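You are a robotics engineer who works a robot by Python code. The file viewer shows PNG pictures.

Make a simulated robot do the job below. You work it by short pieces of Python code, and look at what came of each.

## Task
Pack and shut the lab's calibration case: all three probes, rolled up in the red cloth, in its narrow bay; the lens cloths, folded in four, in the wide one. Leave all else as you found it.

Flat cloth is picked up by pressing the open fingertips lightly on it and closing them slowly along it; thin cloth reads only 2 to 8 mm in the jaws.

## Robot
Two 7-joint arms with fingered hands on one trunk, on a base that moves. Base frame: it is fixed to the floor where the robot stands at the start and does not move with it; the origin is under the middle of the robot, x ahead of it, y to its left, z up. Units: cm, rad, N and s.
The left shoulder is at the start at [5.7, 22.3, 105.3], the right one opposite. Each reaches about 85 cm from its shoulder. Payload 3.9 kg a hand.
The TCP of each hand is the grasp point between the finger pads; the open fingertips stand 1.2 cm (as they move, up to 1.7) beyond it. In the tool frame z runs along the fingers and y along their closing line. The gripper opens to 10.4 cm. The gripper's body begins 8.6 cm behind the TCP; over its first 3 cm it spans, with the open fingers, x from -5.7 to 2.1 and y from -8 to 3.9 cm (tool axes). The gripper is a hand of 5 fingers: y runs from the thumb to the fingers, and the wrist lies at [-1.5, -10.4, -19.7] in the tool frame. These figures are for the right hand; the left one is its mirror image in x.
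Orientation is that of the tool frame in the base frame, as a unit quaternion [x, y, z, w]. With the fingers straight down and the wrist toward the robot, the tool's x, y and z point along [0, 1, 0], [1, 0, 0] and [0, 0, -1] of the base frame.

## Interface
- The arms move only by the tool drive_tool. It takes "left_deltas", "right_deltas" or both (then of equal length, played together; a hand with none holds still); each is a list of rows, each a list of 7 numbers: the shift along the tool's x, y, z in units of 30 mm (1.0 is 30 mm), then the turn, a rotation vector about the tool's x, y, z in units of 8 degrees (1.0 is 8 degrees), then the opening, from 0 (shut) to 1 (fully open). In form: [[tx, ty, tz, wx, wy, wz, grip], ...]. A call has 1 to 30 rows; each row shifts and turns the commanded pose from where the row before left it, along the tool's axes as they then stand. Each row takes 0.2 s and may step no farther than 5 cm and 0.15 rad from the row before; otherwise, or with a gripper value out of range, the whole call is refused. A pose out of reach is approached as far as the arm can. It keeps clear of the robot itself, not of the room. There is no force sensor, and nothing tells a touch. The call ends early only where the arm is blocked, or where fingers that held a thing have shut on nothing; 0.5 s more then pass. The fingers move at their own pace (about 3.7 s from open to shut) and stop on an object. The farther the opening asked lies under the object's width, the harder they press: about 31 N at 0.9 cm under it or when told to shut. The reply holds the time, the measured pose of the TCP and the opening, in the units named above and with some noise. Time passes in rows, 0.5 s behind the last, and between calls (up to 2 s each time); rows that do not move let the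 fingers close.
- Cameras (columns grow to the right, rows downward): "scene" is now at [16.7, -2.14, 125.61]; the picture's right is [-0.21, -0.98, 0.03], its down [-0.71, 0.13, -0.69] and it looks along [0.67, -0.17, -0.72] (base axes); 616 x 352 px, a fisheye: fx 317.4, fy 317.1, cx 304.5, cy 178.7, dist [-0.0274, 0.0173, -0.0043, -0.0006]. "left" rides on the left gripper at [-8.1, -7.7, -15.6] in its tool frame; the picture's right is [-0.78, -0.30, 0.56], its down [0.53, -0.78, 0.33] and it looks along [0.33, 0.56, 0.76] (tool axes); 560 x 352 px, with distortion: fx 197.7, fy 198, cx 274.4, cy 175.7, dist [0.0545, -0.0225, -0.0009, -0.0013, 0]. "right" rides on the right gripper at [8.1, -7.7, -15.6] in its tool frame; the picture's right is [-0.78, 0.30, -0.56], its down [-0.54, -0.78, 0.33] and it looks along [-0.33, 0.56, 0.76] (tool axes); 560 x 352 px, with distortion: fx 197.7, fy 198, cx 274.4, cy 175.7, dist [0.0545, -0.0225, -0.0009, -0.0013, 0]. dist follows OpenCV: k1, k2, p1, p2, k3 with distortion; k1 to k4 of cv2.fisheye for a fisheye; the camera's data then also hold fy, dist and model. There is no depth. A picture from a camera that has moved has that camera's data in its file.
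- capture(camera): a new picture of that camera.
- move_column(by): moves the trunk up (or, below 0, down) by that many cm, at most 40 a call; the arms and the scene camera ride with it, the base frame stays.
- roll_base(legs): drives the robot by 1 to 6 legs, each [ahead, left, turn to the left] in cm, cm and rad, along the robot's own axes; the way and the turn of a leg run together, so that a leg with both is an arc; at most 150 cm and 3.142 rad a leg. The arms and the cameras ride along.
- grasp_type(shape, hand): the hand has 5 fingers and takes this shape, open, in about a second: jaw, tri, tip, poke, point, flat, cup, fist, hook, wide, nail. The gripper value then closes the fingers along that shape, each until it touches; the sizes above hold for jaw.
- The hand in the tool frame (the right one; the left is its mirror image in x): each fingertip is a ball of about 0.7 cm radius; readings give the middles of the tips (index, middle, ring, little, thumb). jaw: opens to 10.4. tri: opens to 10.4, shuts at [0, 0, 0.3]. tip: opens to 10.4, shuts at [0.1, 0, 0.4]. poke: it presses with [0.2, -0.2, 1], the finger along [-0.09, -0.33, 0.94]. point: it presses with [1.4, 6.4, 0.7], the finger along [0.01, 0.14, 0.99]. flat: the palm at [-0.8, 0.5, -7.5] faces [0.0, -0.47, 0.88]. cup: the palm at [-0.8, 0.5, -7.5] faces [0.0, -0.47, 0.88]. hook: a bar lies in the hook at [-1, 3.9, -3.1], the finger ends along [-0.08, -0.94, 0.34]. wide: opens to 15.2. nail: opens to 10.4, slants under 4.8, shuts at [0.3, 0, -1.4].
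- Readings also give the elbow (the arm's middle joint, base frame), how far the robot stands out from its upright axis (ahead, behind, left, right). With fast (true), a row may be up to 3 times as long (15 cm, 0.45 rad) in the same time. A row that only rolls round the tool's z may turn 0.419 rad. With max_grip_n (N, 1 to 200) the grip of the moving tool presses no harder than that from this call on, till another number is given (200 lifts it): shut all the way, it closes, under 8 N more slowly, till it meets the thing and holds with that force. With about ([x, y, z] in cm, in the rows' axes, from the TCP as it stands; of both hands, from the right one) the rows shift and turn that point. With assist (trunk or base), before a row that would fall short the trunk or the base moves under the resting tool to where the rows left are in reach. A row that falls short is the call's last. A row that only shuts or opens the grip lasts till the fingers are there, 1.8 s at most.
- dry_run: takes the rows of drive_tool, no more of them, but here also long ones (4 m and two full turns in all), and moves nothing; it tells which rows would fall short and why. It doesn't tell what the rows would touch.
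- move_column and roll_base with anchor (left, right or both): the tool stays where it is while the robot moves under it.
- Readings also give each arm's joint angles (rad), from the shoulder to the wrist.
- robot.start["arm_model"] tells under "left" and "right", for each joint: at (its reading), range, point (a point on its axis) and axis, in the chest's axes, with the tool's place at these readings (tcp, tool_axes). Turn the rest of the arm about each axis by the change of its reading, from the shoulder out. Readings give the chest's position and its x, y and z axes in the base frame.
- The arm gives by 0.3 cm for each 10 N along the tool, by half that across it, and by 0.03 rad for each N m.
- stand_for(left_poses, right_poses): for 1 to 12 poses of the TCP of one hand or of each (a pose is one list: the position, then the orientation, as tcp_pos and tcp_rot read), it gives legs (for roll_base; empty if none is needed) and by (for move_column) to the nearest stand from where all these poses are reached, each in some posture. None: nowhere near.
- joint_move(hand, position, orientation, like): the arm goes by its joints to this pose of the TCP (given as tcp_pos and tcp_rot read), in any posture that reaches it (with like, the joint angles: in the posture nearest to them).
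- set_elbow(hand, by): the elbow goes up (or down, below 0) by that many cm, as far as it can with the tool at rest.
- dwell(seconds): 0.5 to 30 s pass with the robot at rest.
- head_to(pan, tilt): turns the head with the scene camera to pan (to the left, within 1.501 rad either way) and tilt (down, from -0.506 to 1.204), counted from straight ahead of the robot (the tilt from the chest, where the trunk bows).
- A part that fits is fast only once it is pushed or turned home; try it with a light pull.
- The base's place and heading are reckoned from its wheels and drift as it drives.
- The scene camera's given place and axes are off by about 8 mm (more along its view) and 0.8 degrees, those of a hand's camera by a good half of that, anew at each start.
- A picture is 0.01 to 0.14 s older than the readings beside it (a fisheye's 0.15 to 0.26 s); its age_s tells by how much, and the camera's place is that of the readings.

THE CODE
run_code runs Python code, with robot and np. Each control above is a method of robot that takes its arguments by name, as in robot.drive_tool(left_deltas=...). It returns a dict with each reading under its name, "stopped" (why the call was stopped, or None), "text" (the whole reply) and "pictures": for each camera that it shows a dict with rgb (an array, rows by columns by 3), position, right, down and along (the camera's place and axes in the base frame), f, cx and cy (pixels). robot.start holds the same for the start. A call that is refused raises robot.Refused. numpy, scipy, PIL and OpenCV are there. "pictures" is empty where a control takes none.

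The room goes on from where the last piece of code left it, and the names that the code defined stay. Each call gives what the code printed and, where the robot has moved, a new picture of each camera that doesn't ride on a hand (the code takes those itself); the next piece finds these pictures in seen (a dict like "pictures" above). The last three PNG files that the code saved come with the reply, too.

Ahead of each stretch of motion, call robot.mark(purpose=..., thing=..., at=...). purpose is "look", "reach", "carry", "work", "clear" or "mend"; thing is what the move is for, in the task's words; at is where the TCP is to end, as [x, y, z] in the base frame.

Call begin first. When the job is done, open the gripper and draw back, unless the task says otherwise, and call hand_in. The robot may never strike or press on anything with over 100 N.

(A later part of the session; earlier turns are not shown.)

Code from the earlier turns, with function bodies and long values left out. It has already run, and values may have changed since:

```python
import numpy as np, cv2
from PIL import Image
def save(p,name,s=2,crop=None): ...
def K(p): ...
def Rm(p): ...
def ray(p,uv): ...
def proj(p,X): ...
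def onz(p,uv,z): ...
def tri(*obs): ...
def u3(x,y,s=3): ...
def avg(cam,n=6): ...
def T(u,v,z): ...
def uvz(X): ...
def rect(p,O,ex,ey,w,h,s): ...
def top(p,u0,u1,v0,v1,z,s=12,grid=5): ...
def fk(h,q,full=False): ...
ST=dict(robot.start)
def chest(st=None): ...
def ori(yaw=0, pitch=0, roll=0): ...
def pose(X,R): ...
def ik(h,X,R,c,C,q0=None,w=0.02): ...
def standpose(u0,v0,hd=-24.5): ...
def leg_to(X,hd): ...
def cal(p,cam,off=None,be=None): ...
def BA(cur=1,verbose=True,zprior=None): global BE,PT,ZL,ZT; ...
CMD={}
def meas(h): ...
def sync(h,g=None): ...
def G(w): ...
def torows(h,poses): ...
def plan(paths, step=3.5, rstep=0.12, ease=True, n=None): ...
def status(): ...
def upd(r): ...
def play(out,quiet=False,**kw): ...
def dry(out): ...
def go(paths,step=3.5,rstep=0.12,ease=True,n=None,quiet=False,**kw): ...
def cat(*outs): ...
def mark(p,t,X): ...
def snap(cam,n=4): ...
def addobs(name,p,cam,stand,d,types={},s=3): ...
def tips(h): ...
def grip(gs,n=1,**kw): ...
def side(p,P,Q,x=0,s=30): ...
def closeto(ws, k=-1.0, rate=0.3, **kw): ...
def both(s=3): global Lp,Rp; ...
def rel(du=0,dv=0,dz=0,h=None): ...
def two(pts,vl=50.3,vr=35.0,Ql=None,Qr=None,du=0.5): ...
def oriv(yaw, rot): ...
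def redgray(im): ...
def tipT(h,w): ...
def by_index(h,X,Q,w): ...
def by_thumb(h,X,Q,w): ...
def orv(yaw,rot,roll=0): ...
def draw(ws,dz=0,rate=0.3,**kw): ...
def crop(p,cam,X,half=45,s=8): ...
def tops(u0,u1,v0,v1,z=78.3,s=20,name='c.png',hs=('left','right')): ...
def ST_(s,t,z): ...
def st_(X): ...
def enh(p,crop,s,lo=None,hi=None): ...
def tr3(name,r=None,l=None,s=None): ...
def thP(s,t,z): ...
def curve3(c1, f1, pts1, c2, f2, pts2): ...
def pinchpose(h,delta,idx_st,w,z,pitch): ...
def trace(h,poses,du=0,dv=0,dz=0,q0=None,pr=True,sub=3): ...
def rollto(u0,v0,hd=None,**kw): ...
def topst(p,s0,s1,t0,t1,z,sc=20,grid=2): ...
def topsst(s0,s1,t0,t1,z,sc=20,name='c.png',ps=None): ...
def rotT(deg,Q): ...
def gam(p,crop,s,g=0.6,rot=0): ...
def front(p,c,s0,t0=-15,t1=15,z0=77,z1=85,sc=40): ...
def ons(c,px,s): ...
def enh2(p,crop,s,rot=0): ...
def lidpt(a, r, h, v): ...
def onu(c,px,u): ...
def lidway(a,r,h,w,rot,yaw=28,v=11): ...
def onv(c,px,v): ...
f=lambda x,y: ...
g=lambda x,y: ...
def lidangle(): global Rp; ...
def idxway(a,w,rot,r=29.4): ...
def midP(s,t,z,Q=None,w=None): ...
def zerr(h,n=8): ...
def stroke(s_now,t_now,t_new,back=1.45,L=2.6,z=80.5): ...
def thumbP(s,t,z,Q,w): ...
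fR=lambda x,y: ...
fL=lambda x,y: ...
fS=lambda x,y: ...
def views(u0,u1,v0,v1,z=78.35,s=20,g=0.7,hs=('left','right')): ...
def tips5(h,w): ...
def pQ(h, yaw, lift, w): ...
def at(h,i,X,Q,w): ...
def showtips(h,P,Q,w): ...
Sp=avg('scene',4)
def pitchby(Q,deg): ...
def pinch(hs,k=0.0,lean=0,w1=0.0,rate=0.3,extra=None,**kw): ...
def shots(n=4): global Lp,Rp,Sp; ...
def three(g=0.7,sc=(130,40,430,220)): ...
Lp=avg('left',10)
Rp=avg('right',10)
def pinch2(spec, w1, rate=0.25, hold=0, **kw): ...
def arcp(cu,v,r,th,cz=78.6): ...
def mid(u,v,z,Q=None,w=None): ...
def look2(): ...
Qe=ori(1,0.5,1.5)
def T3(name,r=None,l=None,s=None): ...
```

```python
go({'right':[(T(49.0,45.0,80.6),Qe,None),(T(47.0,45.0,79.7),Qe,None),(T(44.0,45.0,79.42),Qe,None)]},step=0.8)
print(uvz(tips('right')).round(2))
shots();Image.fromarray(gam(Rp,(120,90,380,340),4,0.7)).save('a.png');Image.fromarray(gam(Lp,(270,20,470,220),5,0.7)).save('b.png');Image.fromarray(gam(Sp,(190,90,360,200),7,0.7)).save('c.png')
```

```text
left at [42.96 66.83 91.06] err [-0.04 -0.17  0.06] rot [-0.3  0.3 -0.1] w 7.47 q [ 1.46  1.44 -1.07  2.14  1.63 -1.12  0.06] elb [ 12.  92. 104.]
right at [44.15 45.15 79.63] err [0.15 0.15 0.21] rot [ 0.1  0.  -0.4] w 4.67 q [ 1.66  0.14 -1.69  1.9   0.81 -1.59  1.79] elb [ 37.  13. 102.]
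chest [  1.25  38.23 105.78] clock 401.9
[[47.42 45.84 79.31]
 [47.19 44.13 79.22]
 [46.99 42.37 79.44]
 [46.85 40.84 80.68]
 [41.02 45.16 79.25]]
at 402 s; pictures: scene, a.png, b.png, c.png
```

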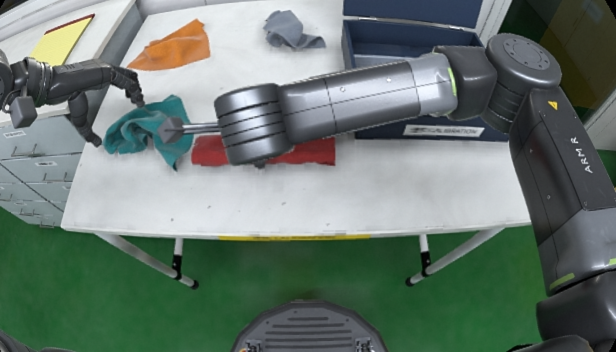

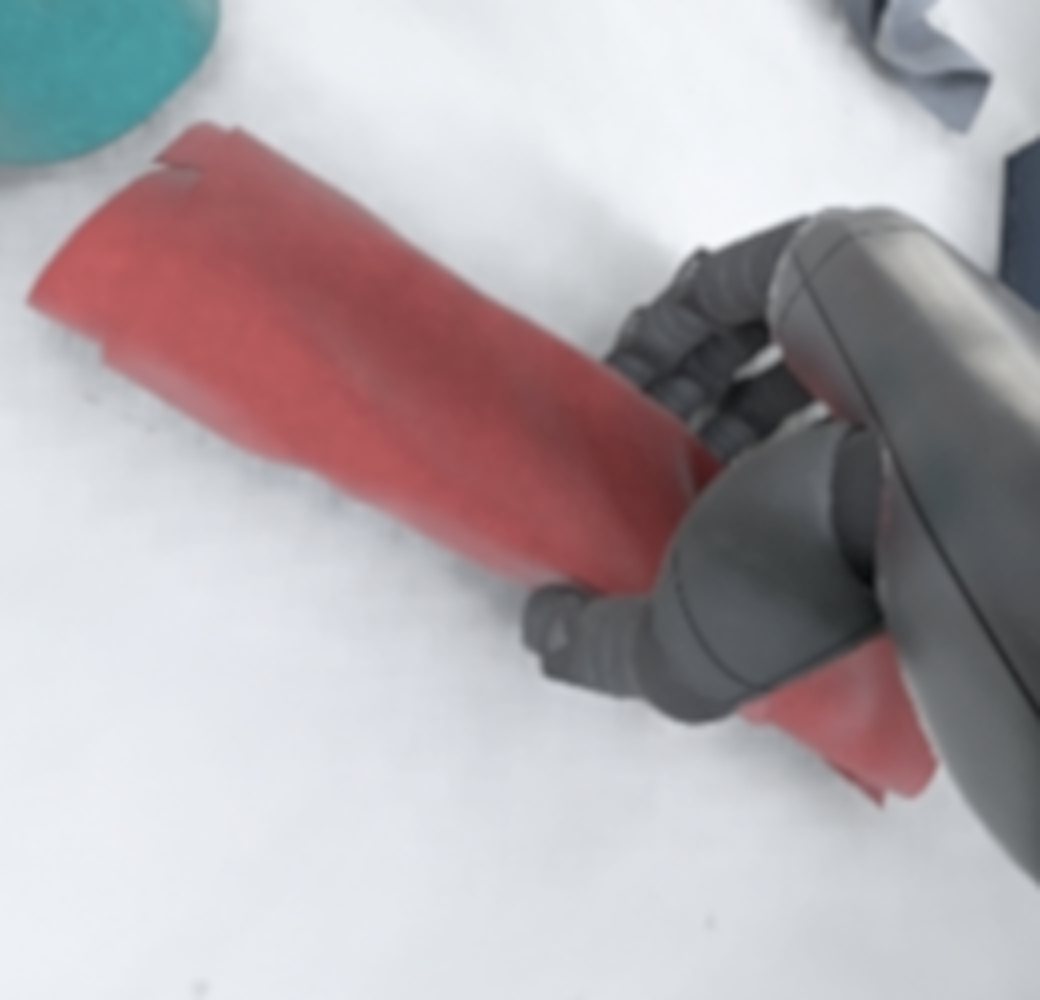

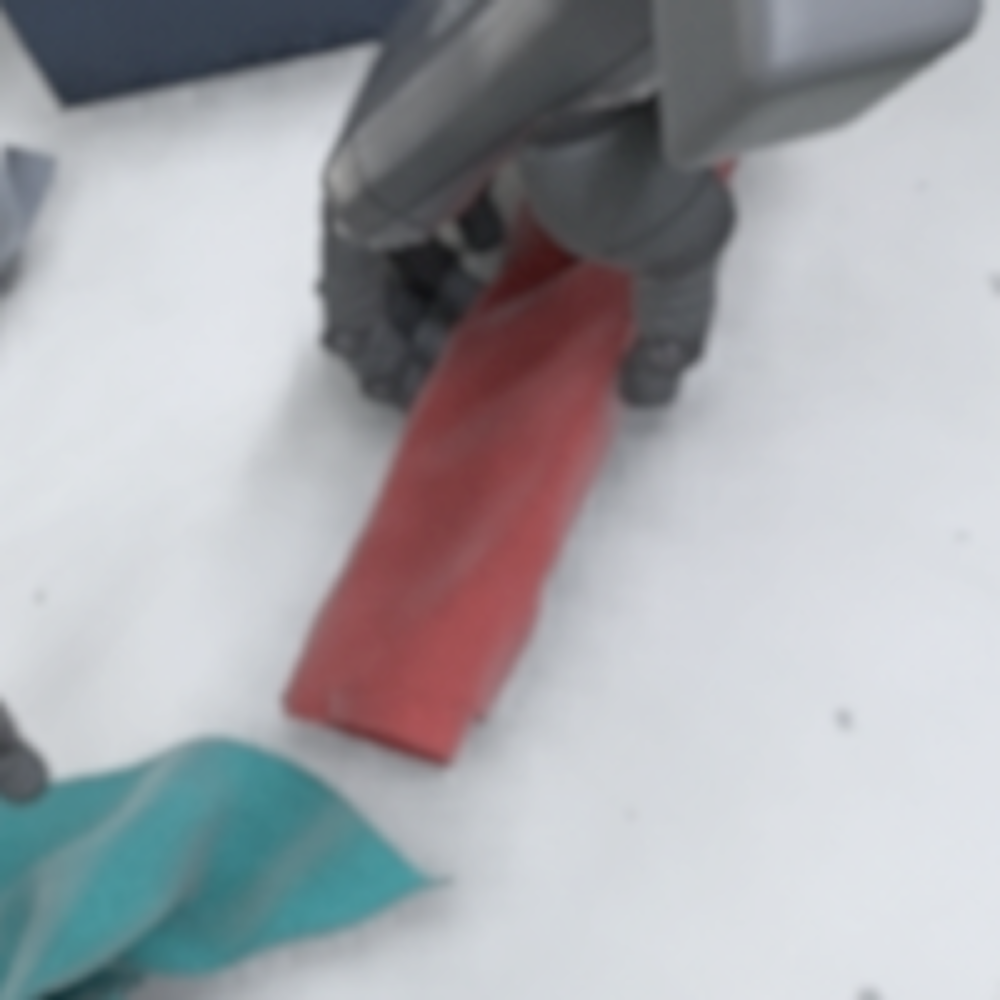

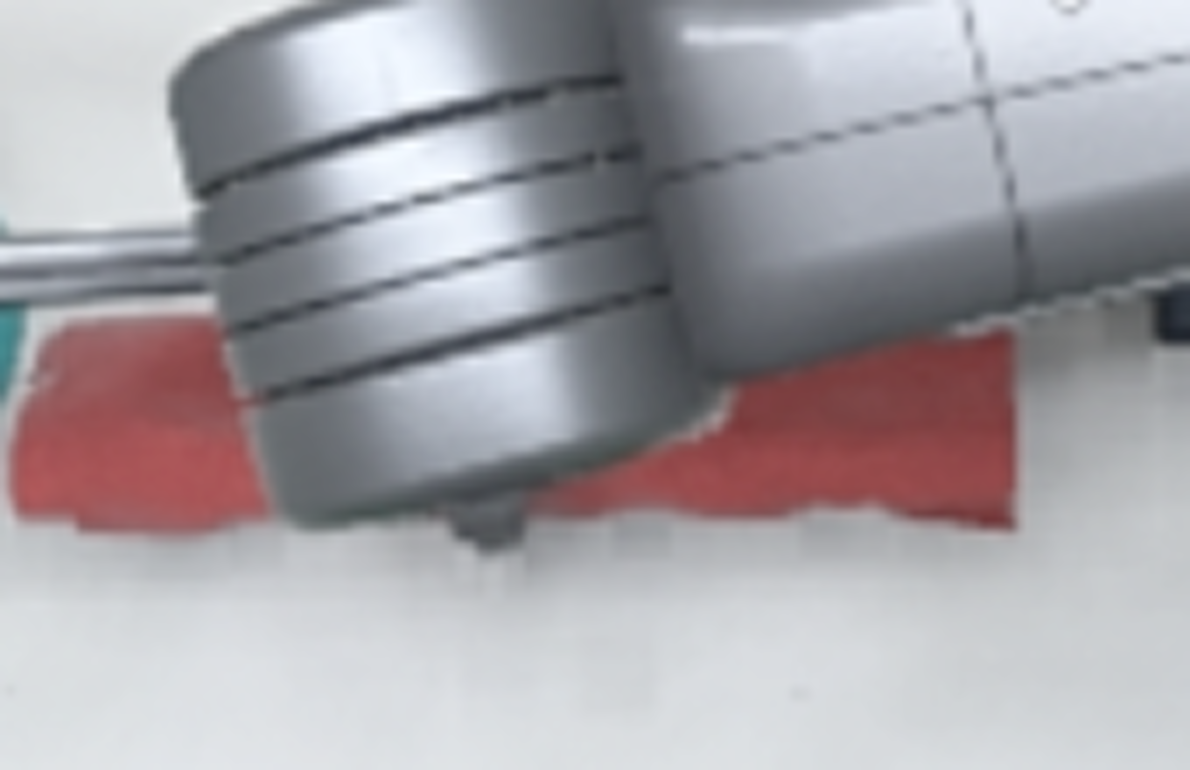

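```python
shots(16)
def stretch(im,lo=2,hi=98):
    m=(im[...,0].astype(int)-im[...,1]>35); g=im.astype(float).mean(2); g=cv2.GaussianBlur(g,(0,0),3); a,b=np.percentile(g[m],[lo,hi])
    o=np.clip((g-a)/(b-a),0,1)*255; o=np.dstack([o]*3).astype(np.uint8); o[~m]=im[~m]; return o
ims=[]
for p,c in((Rp,'right'),(Lp,'left'),(Sp,'scene')):
    a=top(cal(p,c),39,50,30,60,79.5,34,0); g=top(cal(p,c),39,50,30,60,79.5,34,2); ims.append(np.vstack([stretch(a),g]))
for im,n in zip(ims,'abc'): Image.fromarray(im).save(n+'.png')
```

```text
at 404 s; pictures: a.png, b.png, c.png
```

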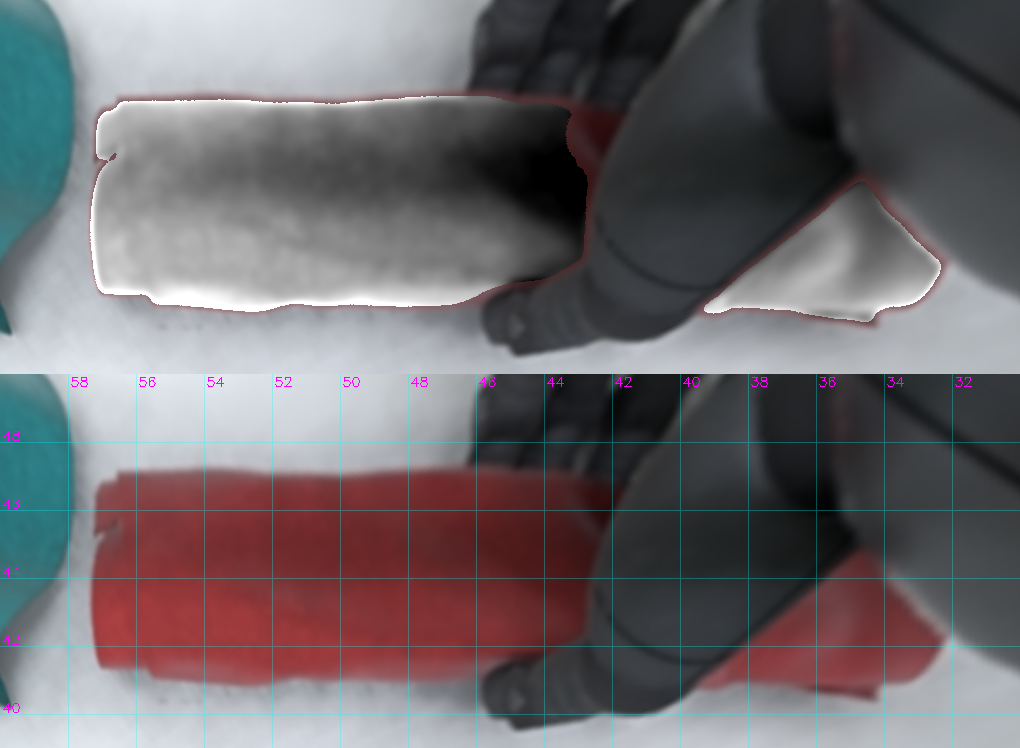

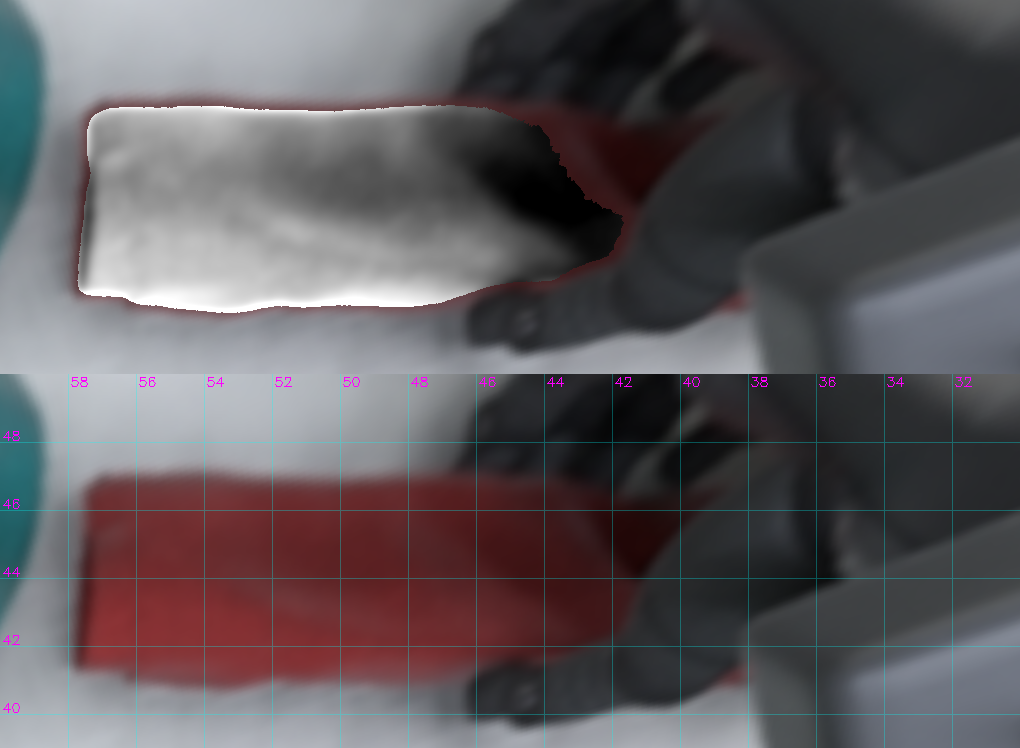

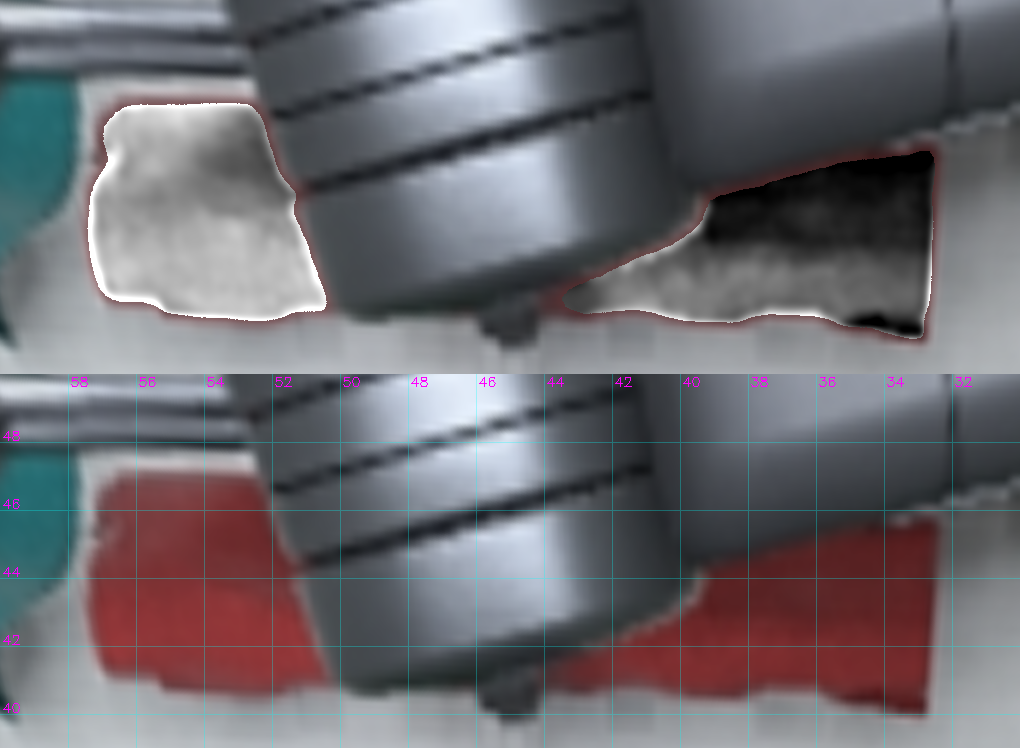

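```python
c_now,C_now=chest()
Qf=ori(-11,0.5,1.5);Pf=T(41.4,43.9,79.42)
print(trace('right',[(CMD['right'][0],CMD['right'][1]),(Pf,Qf),(Pf+T(0,0,4),Qf)]))
ax=np.array([np.sin(np.radians(12)),np.cos(np.radians(12)),0]);Cc=np.array([41.4,43.9,0])
pl=Cc+ax*10.5;pr=Cc-ax*9.9;print(pl,pr)
QLm=pQ('left',-16,-7,7);QRm=pQ('right',-6,-7,7)
print(trace('right',[(Pf+T(0,0,4),Qf),(T(pr[0],pr[1],84),QRm),(T(pr[0],pr[1],79.1),QRm),(T(pr[0],pr[1],90),QRm)]))
print(trace('left',[(CMD['left'][0],CMD['left'][1]),(T(pl[0],pl[1],84),QLm),(T(pl[0],pl[1],79.1),QLm),(T(pl[0],pl[1],90),QLm)]))
for h,P,Q in(('left',T(pl[0],pl[1],79.1),QLm),('right',T(pr[0],pr[1],79.1),QRm)):
    showtips(h,P,Q,7); print('cam',uvz(P+Q@np.array([8.1 if h=='right' else -8.1,-7.7,-15.6])).round(1))
QLb_=ori(-15,10,-2);QRb_=ori(15,10,2)
for du in (7,9):
    print(du);print(trace('left',[(T(50+du,50,90),QLm),(T(60,35,90),QLb_),(T(67.6,22,90),QLb_),(T(67.6,22,81),QLb_)],du=du))
    print(trace('right',[(T(46+du,30,90),QRm),(T(60,15,90),QRb_),(T(67.6,2,90),QRb_),(T(67.6,2,81),QRb_)],du=du))
```

```text
right [44. 45. 79.] [ 1.65  0.14 -1.69  1.91  0.8  -1.58  1.79] err 0.00
   right [41. 44. 79.] [ 1.63  0.1  -1.68  1.96  0.83 -1.78  2.02] err 0.00
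   right [41. 44. 83.] [ 1.69  0.1  -1.6   1.97  0.91 -1.83  1.99] err 0.00
(np.float64(0.0), np.float64(0.18))
[43.58 54.17  0.  ] [39.34 34.22  0.  ]
   right [41. 44. 83.] [ 1.7   0.1  -1.61  1.97  0.92 -1.82  2.  ] err 0.00
   right [39. 34. 84.] [ 1.69  0.5  -1.6   2.34  0.85 -1.69  1.94] err 0.00
   right [39. 34. 79.] [ 1.6   0.5  -1.7   2.31  0.69 -1.64  1.97] err 0.00
   right [39. 34. 90.] [ 1.8   0.5  -1.46  2.33  1.05 -1.74  1.9 ] err 0.00
(np.float64(0.0), np.float64(0.17))
   left [43. 67. 91.] [ 1.46  1.43 -1.07  2.14  1.62 -1.11  0.06] err 0.00
   left [44. 54. 84.] [ 1.34  1.06 -1.19  2.31  0.98 -1.25  1.01] err 0.00
   left [44. 54. 79.] [ 1.23  1.06 -1.25  2.28  0.84 -1.16  1.03] err 0.00
   left [44. 54. 90.] [ 1.48  1.04 -1.11  2.3   1.16 -1.37  0.99] err 0.00
(np.float64(0.0), np.float64(0.21))
left [43.58 54.17 79.1 ] [[47.4, 52.4, 78.8], [47.9, 54.0, 78.6], [48.4, 55.6, 78.7], [49.1, 57.1, 79.8], [39.5, 55.3, 78.8]]
cam [34.4 50.4 95.5]
right [39.34 34.22 79.1 ] [[43.6, 34.4, 78.8], [43.4, 32.7, 78.6], [43.3, 31.1, 78.7], [43.4, 29.5, 79.8], [35.1, 34.7, 78.8]]
cam [32.2 41.1 95.5]
7
   left [57. 50. 90.] [ 1.53  0.82 -1.18  2.05  1.1  -1.36  0.95] err 0.00
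   left [60. 35. 90.] [ 1.58  0.36 -1.32  1.88  0.73 -1.47  1.2 ] err 0.00
   left [68. 22. 90.] [ 1.64 -0.08 -1.35  1.22  0.71 -1.29  1.07] err 0.00
   left [68. 22. 81.] [ 1.5  -0.07 -1.45  1.2   0.59 -1.17  1.14] err 0.00
(np.float64(0.0), np.float64(0.32))
   right [53. 30. 90.] [ 1.8   0.66 -1.49  2.19  1.02 -1.56  1.65] err 0.00
   right [60. 15. 90.] [ 1.75  1.14 -1.51  2.05  1.09 -0.97  0.8 ] err 0.00
   right [68.  2. 90.] [ 1.72  1.16 -1.48  1.57  1.47 -0.83  0.18] err 0.00
   right [68.  2. 81.] [ 1.56  1.15 -1.54  1.55  1.39 -0.62  0.2 ] err 0.00
(np.float64(0.0), np.float64(0.32))
9
   left [59. 50. 90.] [ 1.53  0.82 -1.18  2.05  1.1  -1.36  0.95] err 0.00
   left [60. 35. 90.] [ 1.58  0.36 -1.33  1.95  0.73 -1.52  1.25] err 0.00
   left [68. 22. 90.] [ 1.64 -0.06 -1.36  1.31  0.7  -1.34  1.12] err 0.00
   left [68. 22. 81.] [ 1.49 -0.05 -1.46  1.29  0.57 -1.22  1.2 ] err 0.00
(np.float64(0.0), np.float64(0.34))
   right [55. 30. 90.] [ 1.8   0.66 -1.49  2.19  1.02 -1.56  1.65] err 0.00
   right [60. 15. 90.] [ 1.75  1.18 -1.51  2.12  1.07 -0.99  0.83] err 0.00
   right [68.  2. 90.] [ 1.73  1.22 -1.49  1.65  1.45 -0.83  0.22] err 0.00
   right [68.  2. 81.] [ 1.57  1.21 -1.56  1.63  1.35 -0.61  0.26] err 0.00
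(np.float64(0.0), np.float64(0.3))
at 404 s; pictures: none, as the robot has not moved
```

```python
mark('work','tuck the red cloth\'s end under the roll',Pf)
go({'right':[(Pf+T(0,0,-0.05),Qf,None)]},step=0.8,n=6,quiet=True); print(ST['right_gripper_width'])
mark('reach','ends of the red roll',T(pr[0],pr[1],83))
go({'right':[(Pf,Qf,G(4.8))]},n=1,quiet=True,max_grip_n=15)
go({'right':[(Pf,Qf,G(6.4))]},n=3,ease=False,quiet=True)
go({'right':[(Pf+T(0,0,3.8),Qf,G(7)),(T(40.2,38,84.2),QRm,G(7)),(T(pr[0],pr[1],82.6),QRm,G(7))],
    'left':[(T(43,66.5,90.5),ori(-37,1,0),G(7.3)),(T(43.3,60,87),ori(-26,1,-3),G(7)),(T(pl[0],pl[1],82.6),QLm,G(7))]},step=2)
shots(8);views(32,54,28,60,z=79.0,s=30,g=0.7)
```

```text
4.67
left at [43.54 53.92 82.64] err [-0.04 -0.25  0.04] rot [-0.2  0.2  0.1] w 7.07 q [ 1.35  1.07 -1.24  2.31  0.95 -1.21  1.03] elb [22. 88. 99.]
right at [39.41 34.36 82.85] err [0.07 0.14 0.25] rot [-0.2 -0.1 -0.3] w 6.84 q [ 1.71  0.48 -1.66  2.33  0.83 -1.67  1.99] elb [ 35.   2. 104.]
chest [  1.25  38.1  105.76] clock 410.2
at 410 s; pictures: scene, a.png, b.png, c.png
```

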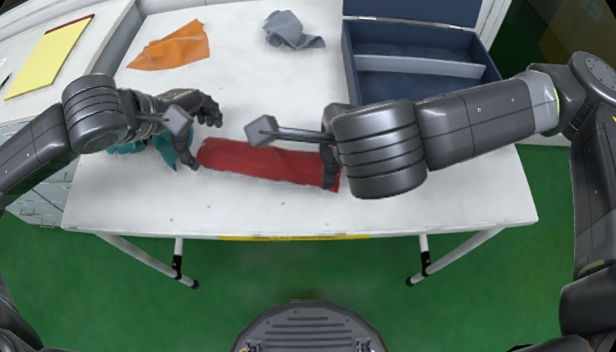

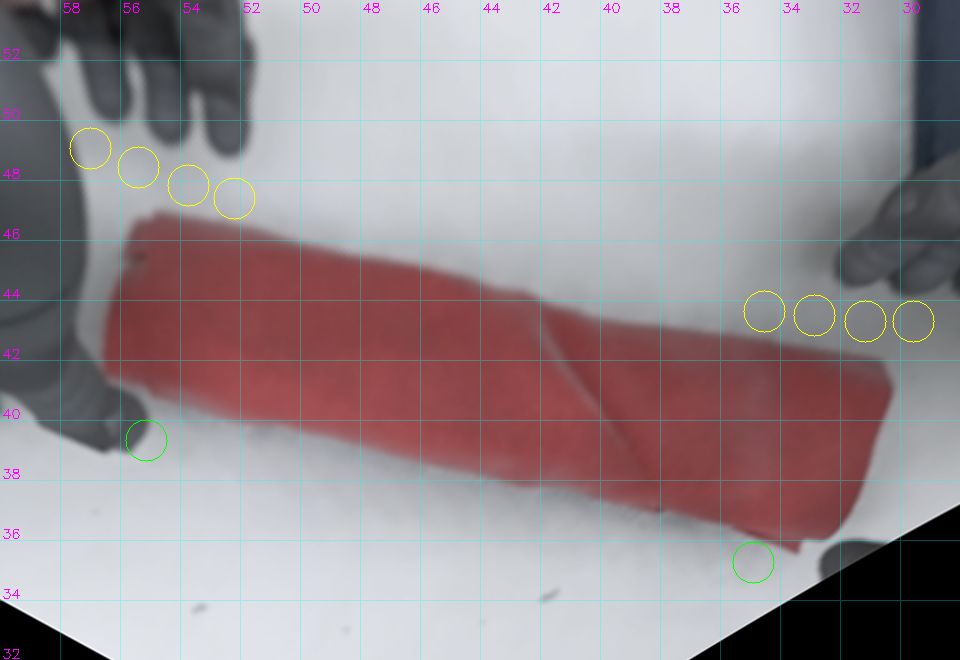

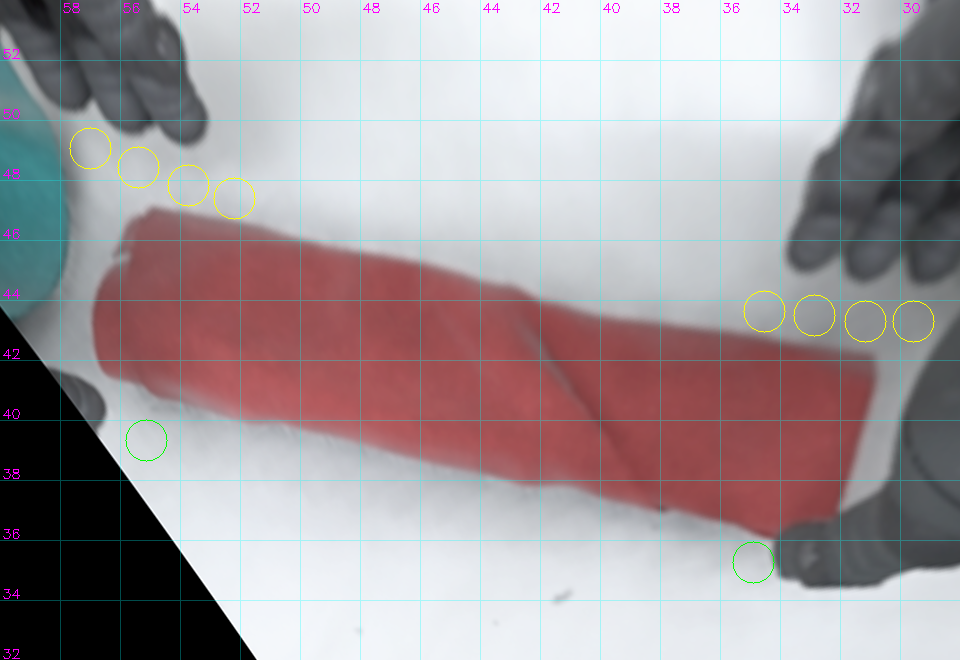

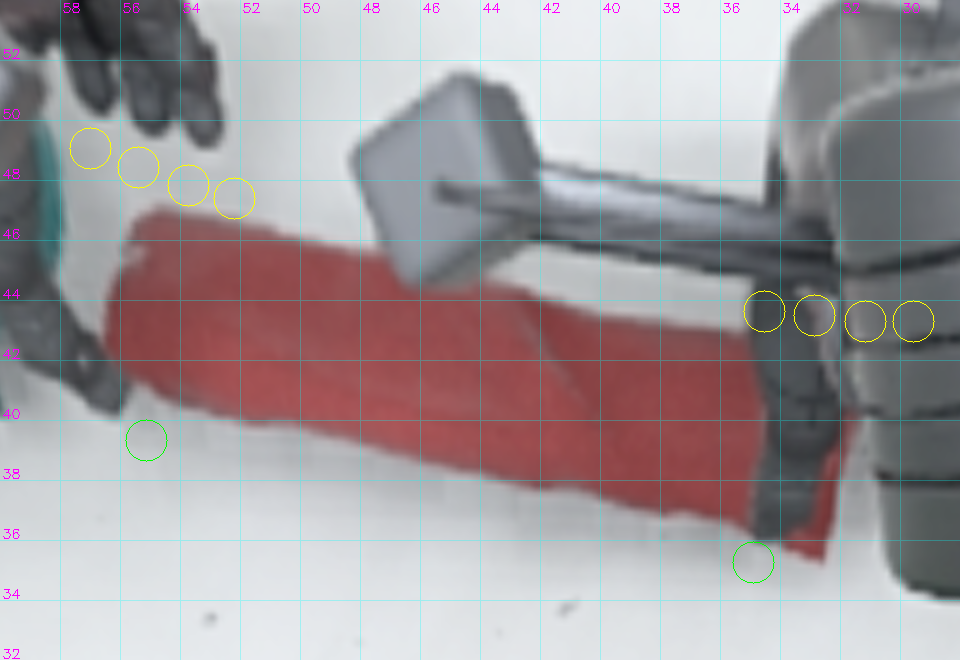

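```python
QLm=pQ('left',-10,-7,7);QRm=pQ('right',-7,-7,7)
PLm=T(43.55,54.6,79.05);PRm=T(39.2,33.7,78.95)
showtips('left',PLm,QLm,7);showtips('right',PRm,QRm,7)
mark('reach','ends of the red roll',PRm)
go({'left':[(PLm+T(0,0,1.6),QLm,None),(PLm,QLm,None)],'right':[(PRm+T(0,0,1.6),QRm,G(7.3)),(PRm,QRm,None)]},step=1.2)
print(uvz(tips('left')).round(2),uvz(tips('right')).round(2))
pinch2({'left':(0,0,0),'right':(0,0,0)},3.2,rate=0.35,max_grip_n=15)
print(uvz(tips('left')).round(2),uvz(tips('right')).round(2))
shots(6);Image.fromarray(gam(Lp,(170,110,400,330),4.5,0.65)).save('a.png');Image.fromarray(gam(Rp,(160,110,390,330),4.5,0.65)).save('b.png');Image.fromarray(gam(Sp,(170,100,380,220),6,0.7)).save('c.png')
```

```text
left [43.55 54.6  79.05] [[47.6, 53.2, 78.7], [47.9, 54.9, 78.5], [48.2, 56.5, 78.7], [48.7, 58.1, 79.8], [39.3, 55.3, 78.7]]
right [39.2  33.7  78.95] [[43.4, 33.8, 78.6], [43.3, 32.2, 78.4], [43.1, 30.5, 78.6], [43.1, 28.9, 79.7], [35.0, 34.3, 78.6]]
left at [43.49 54.37 79.28] err [-0.06 -0.23  0.23] rot [ 0.  -0.3 -0.1] w 7.05 q [ 1.26  1.06 -1.28  2.31  0.78 -1.22  1.17] elb [22. 88. 98.]
right at [39.28 33.82 79.3 ] err [0.08 0.12 0.35] rot [-0.4 -0.4 -0.1] w 7.14 q [ 1.65  0.48 -1.75  2.33  0.72 -1.64  2.02] elb [ 34.   2. 102.]
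chest [  1.18  38.1  105.79] clock 411.4
[[47.51 53.02 78.98]
 [47.8  54.77 78.87]
 [48.2  56.3  79.07]
 [48.67 57.98 80.11]
 [39.18 55.14 79.  ]] [[43.64 33.91 79.03]
 [43.37 32.3  78.9 ]
 [43.3  30.51 78.93]
 [43.1  28.96 80.14]
 [34.89 34.41 78.93]]
left at [43.55 54.4  79.24] err [ 0.   -0.2   0.19] rot [ 0.1 -0.2 -0.2] w 3.03 q [ 1.26  1.06 -1.28  2.31  0.78 -1.22  1.17] elb [22. 88. 98.]
right at [39.25 33.83 79.27] err [0.05 0.13 0.32] rot [-0.2 -0.  -0. ] w 3.28 q [ 1.65  0.48 -1.75  2.32  0.72 -1.64  2.02] elb [ 34.   2. 102.]
chest [  1.22  38.1  105.77] clock 415.8
[[45.6  53.36 78.9 ]
 [46.01 55.07 78.77]
 [45.79 56.71 78.96]
 [46.31 58.3  79.93]
 [41.93 54.7  79.04]] [[41.6  34.19 78.91]
 [41.26 32.5  78.8 ]
 [41.35 30.78 78.87]
 [41.18 29.2  80.03]
 [36.95 34.17 78.93]]
at 416 s; pictures: scene, a.png, b.png, c.png
```

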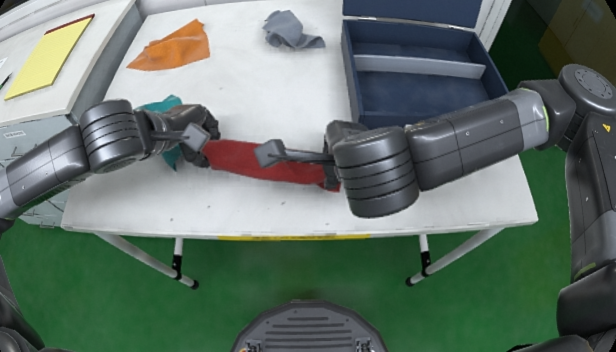

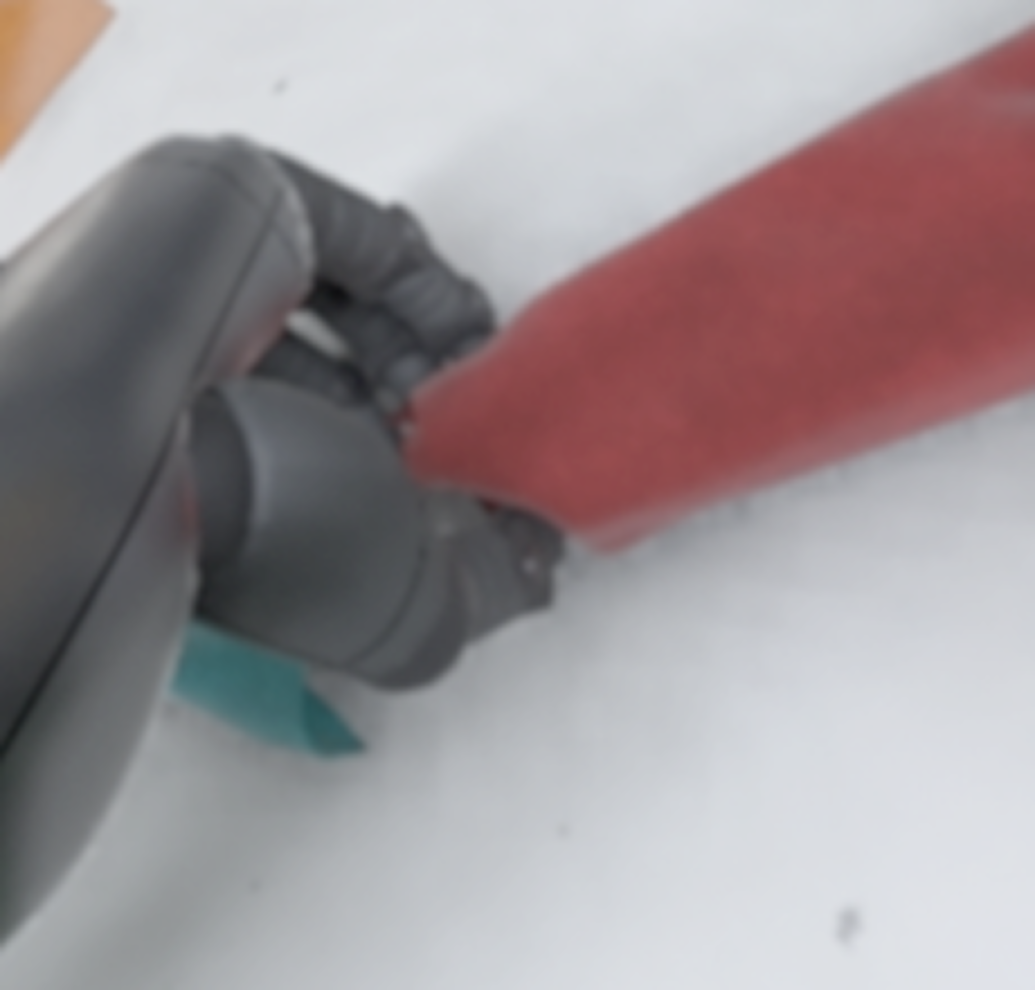

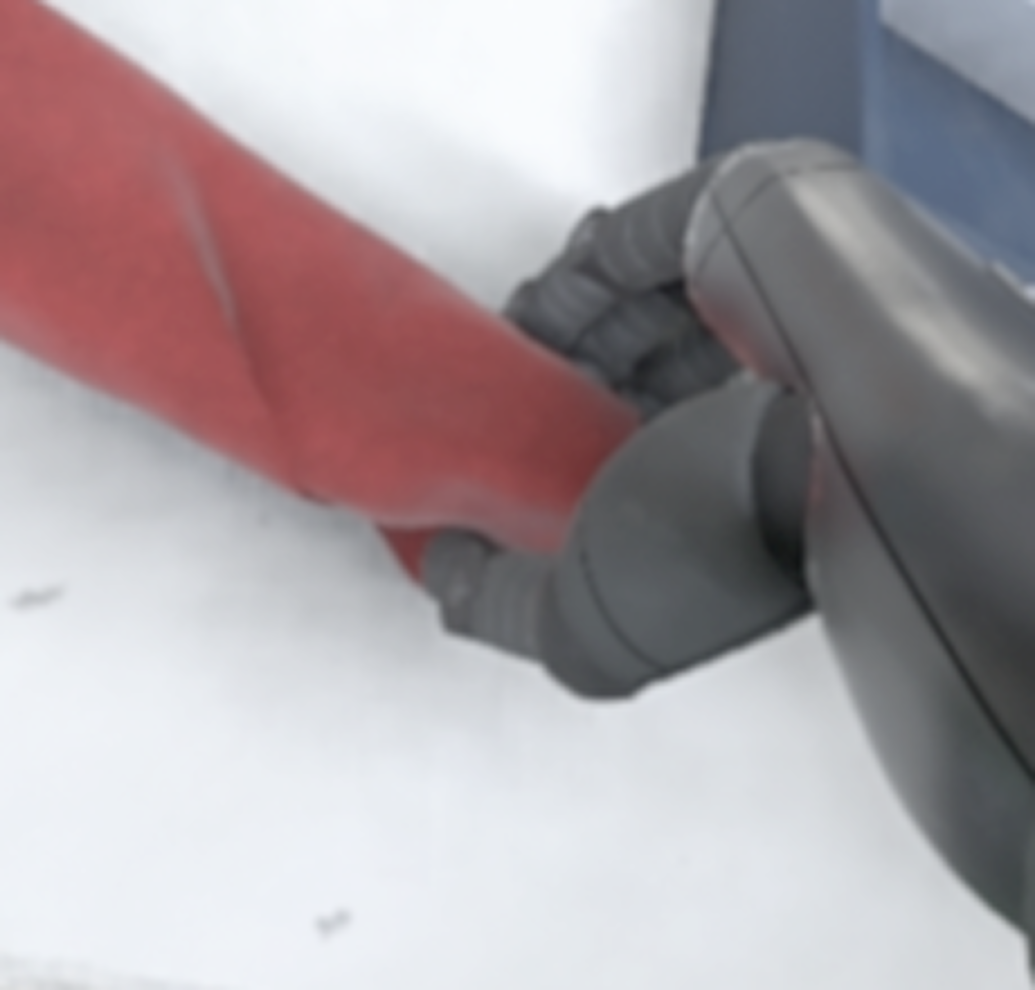

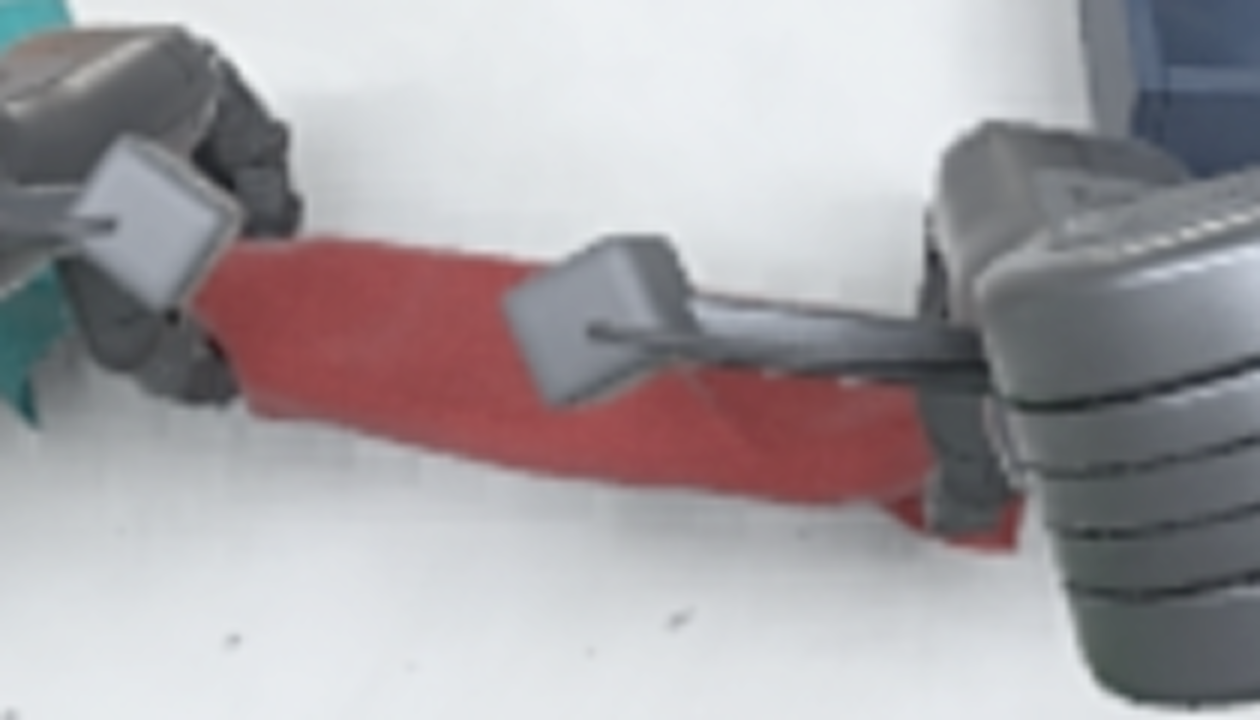

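```python
pinch2({'left':(0,0,0),'right':(0,0,0)},0.0,rate=0.35,hold=2,max_grip_n=18)
print(uvz(tips('left')).round(2),uvz(tips('right')).round(2))
shots(6);Image.fromarray(gam(Lp,(170,110,400,330),4.5,0.65)).save('a.png');Image.fromarray(gam(Rp,(160,110,390,330),4.5,0.65)).save('b.png');Image.fromarray(gam(Sp,(170,100,380,220),6,0.7)).save('c.png')
```

```text
left at [43.51 54.4  79.19] err [-0.04 -0.2   0.14] rot [ 0.1  0.  -0.2] w 0.96 q [ 1.26  1.06 -1.28  2.31  0.78 -1.22  1.17] elb [22. 88. 98.]
right at [39.27 33.85 79.27] err [0.07 0.15 0.32] rot [-0.2 -0.  -0. ] w 0.95 q [ 1.65  0.48 -1.75  2.32  0.72 -1.64  2.02] elb [ 34.   2. 102.]
chest [  1.22  38.1  105.77] clock 418.9
[[44.55 53.53 78.84]
 [44.79 55.28 78.92]
 [44.69 56.82 78.94]
 [45.3  58.52 79.87]
 [43.33 54.31 79.15]] [[40.44 34.31 78.99]
 [40.35 32.69 78.83]
 [39.71 30.93 78.86]
 [39.62 29.4  79.97]
 [38.8  34.01 79.22]]
at 419 s; pictures: scene, a.png, b.png, c.png
```

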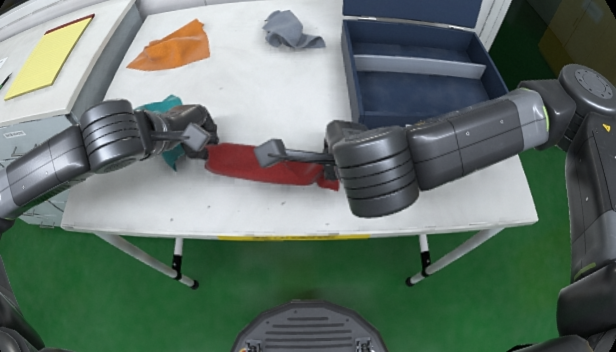

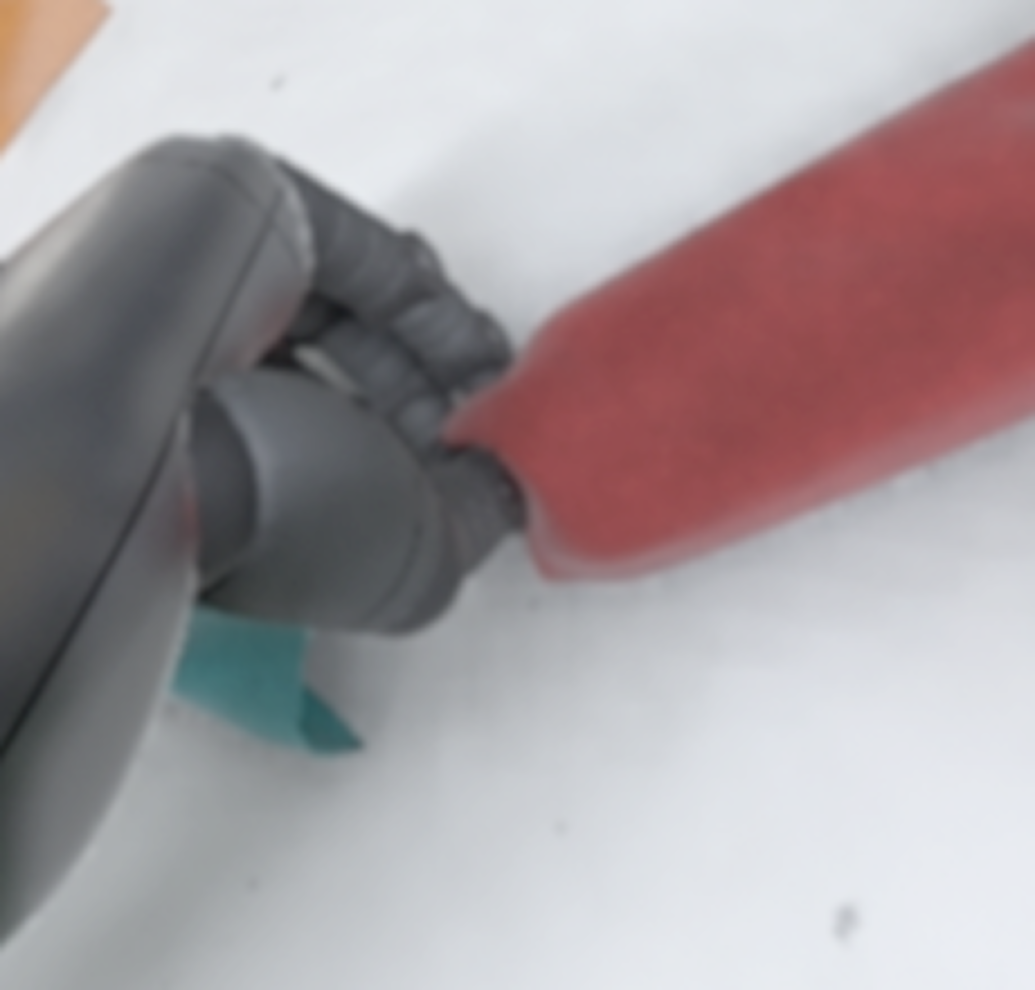

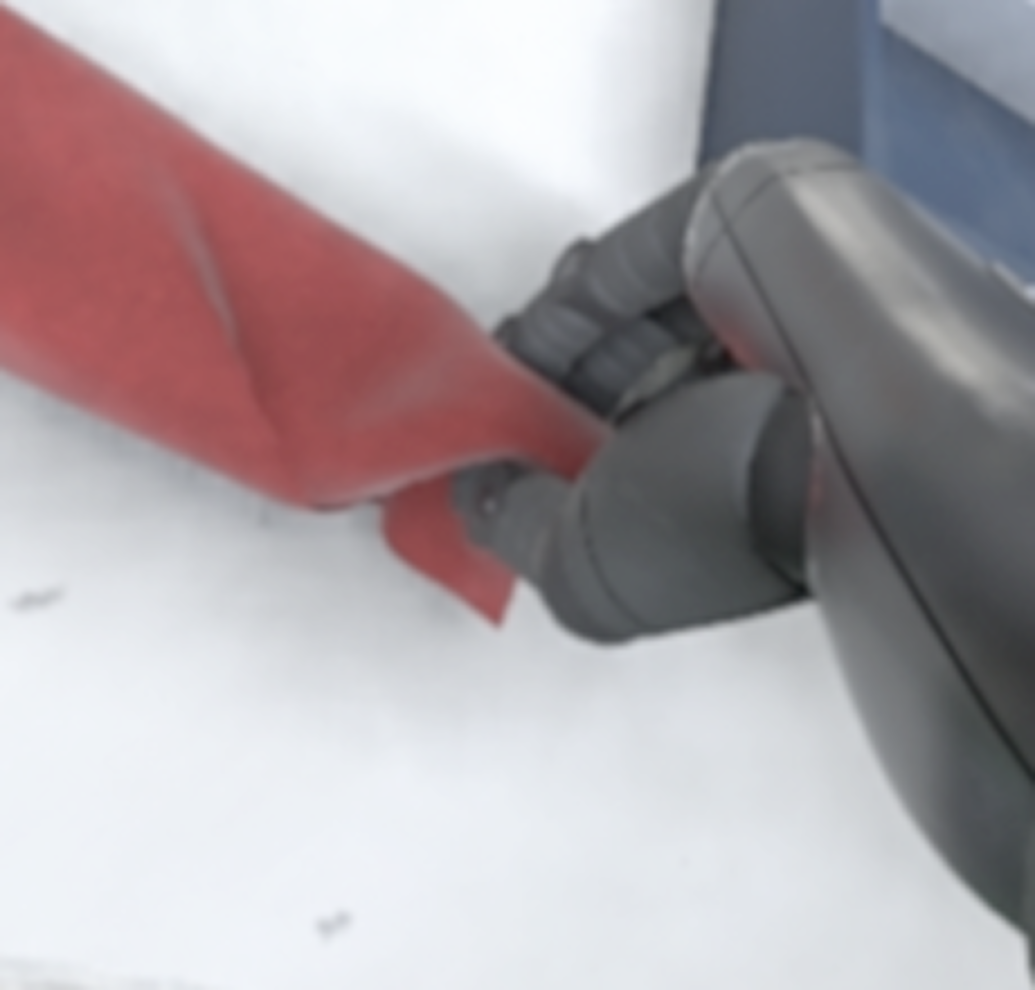

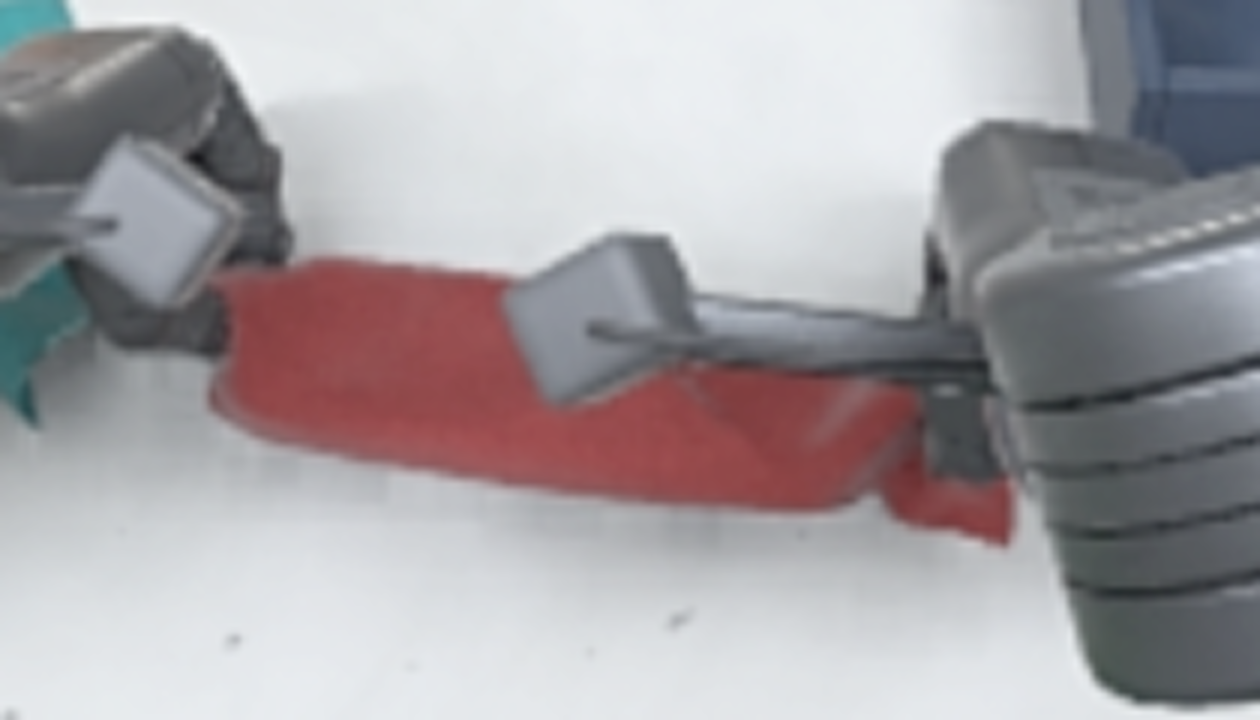

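```python
mark('carry','red roll with the three probes to the narrow bay',T(67.6,2,81))
go({'left':[(rel(-0.05,-0.25,3.6,'left'),None,None)],'right':[(rel(0.05,0.25,3.6,'right'),None,None)]},n=9)
shots(6);Image.fromarray(gam(Lp,(170,110,400,330),4.5,0.65)).save('a.png');Image.fromarray(gam(Rp,(160,110,390,330),4.5,0.65)).save('b.png');Image.fromarray(gam(Sp,(170,100,380,220),6,0.7)).save('c.png')
```

```text
left at [43.43 54.16 82.68] err [-0.07 -0.19  0.03] rot [ 0.1  0.  -0.2] w 0.59 q [ 1.33  1.05 -1.23  2.33  0.89 -1.29  1.15] elb [22. 88. 99.]
right at [39.3  34.07 82.7 ] err [0.05 0.12 0.15] rot [-0.2 -0.  -0. ] w 0.59 q [ 1.71  0.48 -1.66  2.34  0.83 -1.68  2.  ] elb [ 35.   2. 104.]
chest [  1.27  38.1  105.77] clock 421.1
at 421 s; pictures: scene, a.png, b.png, c.png
```

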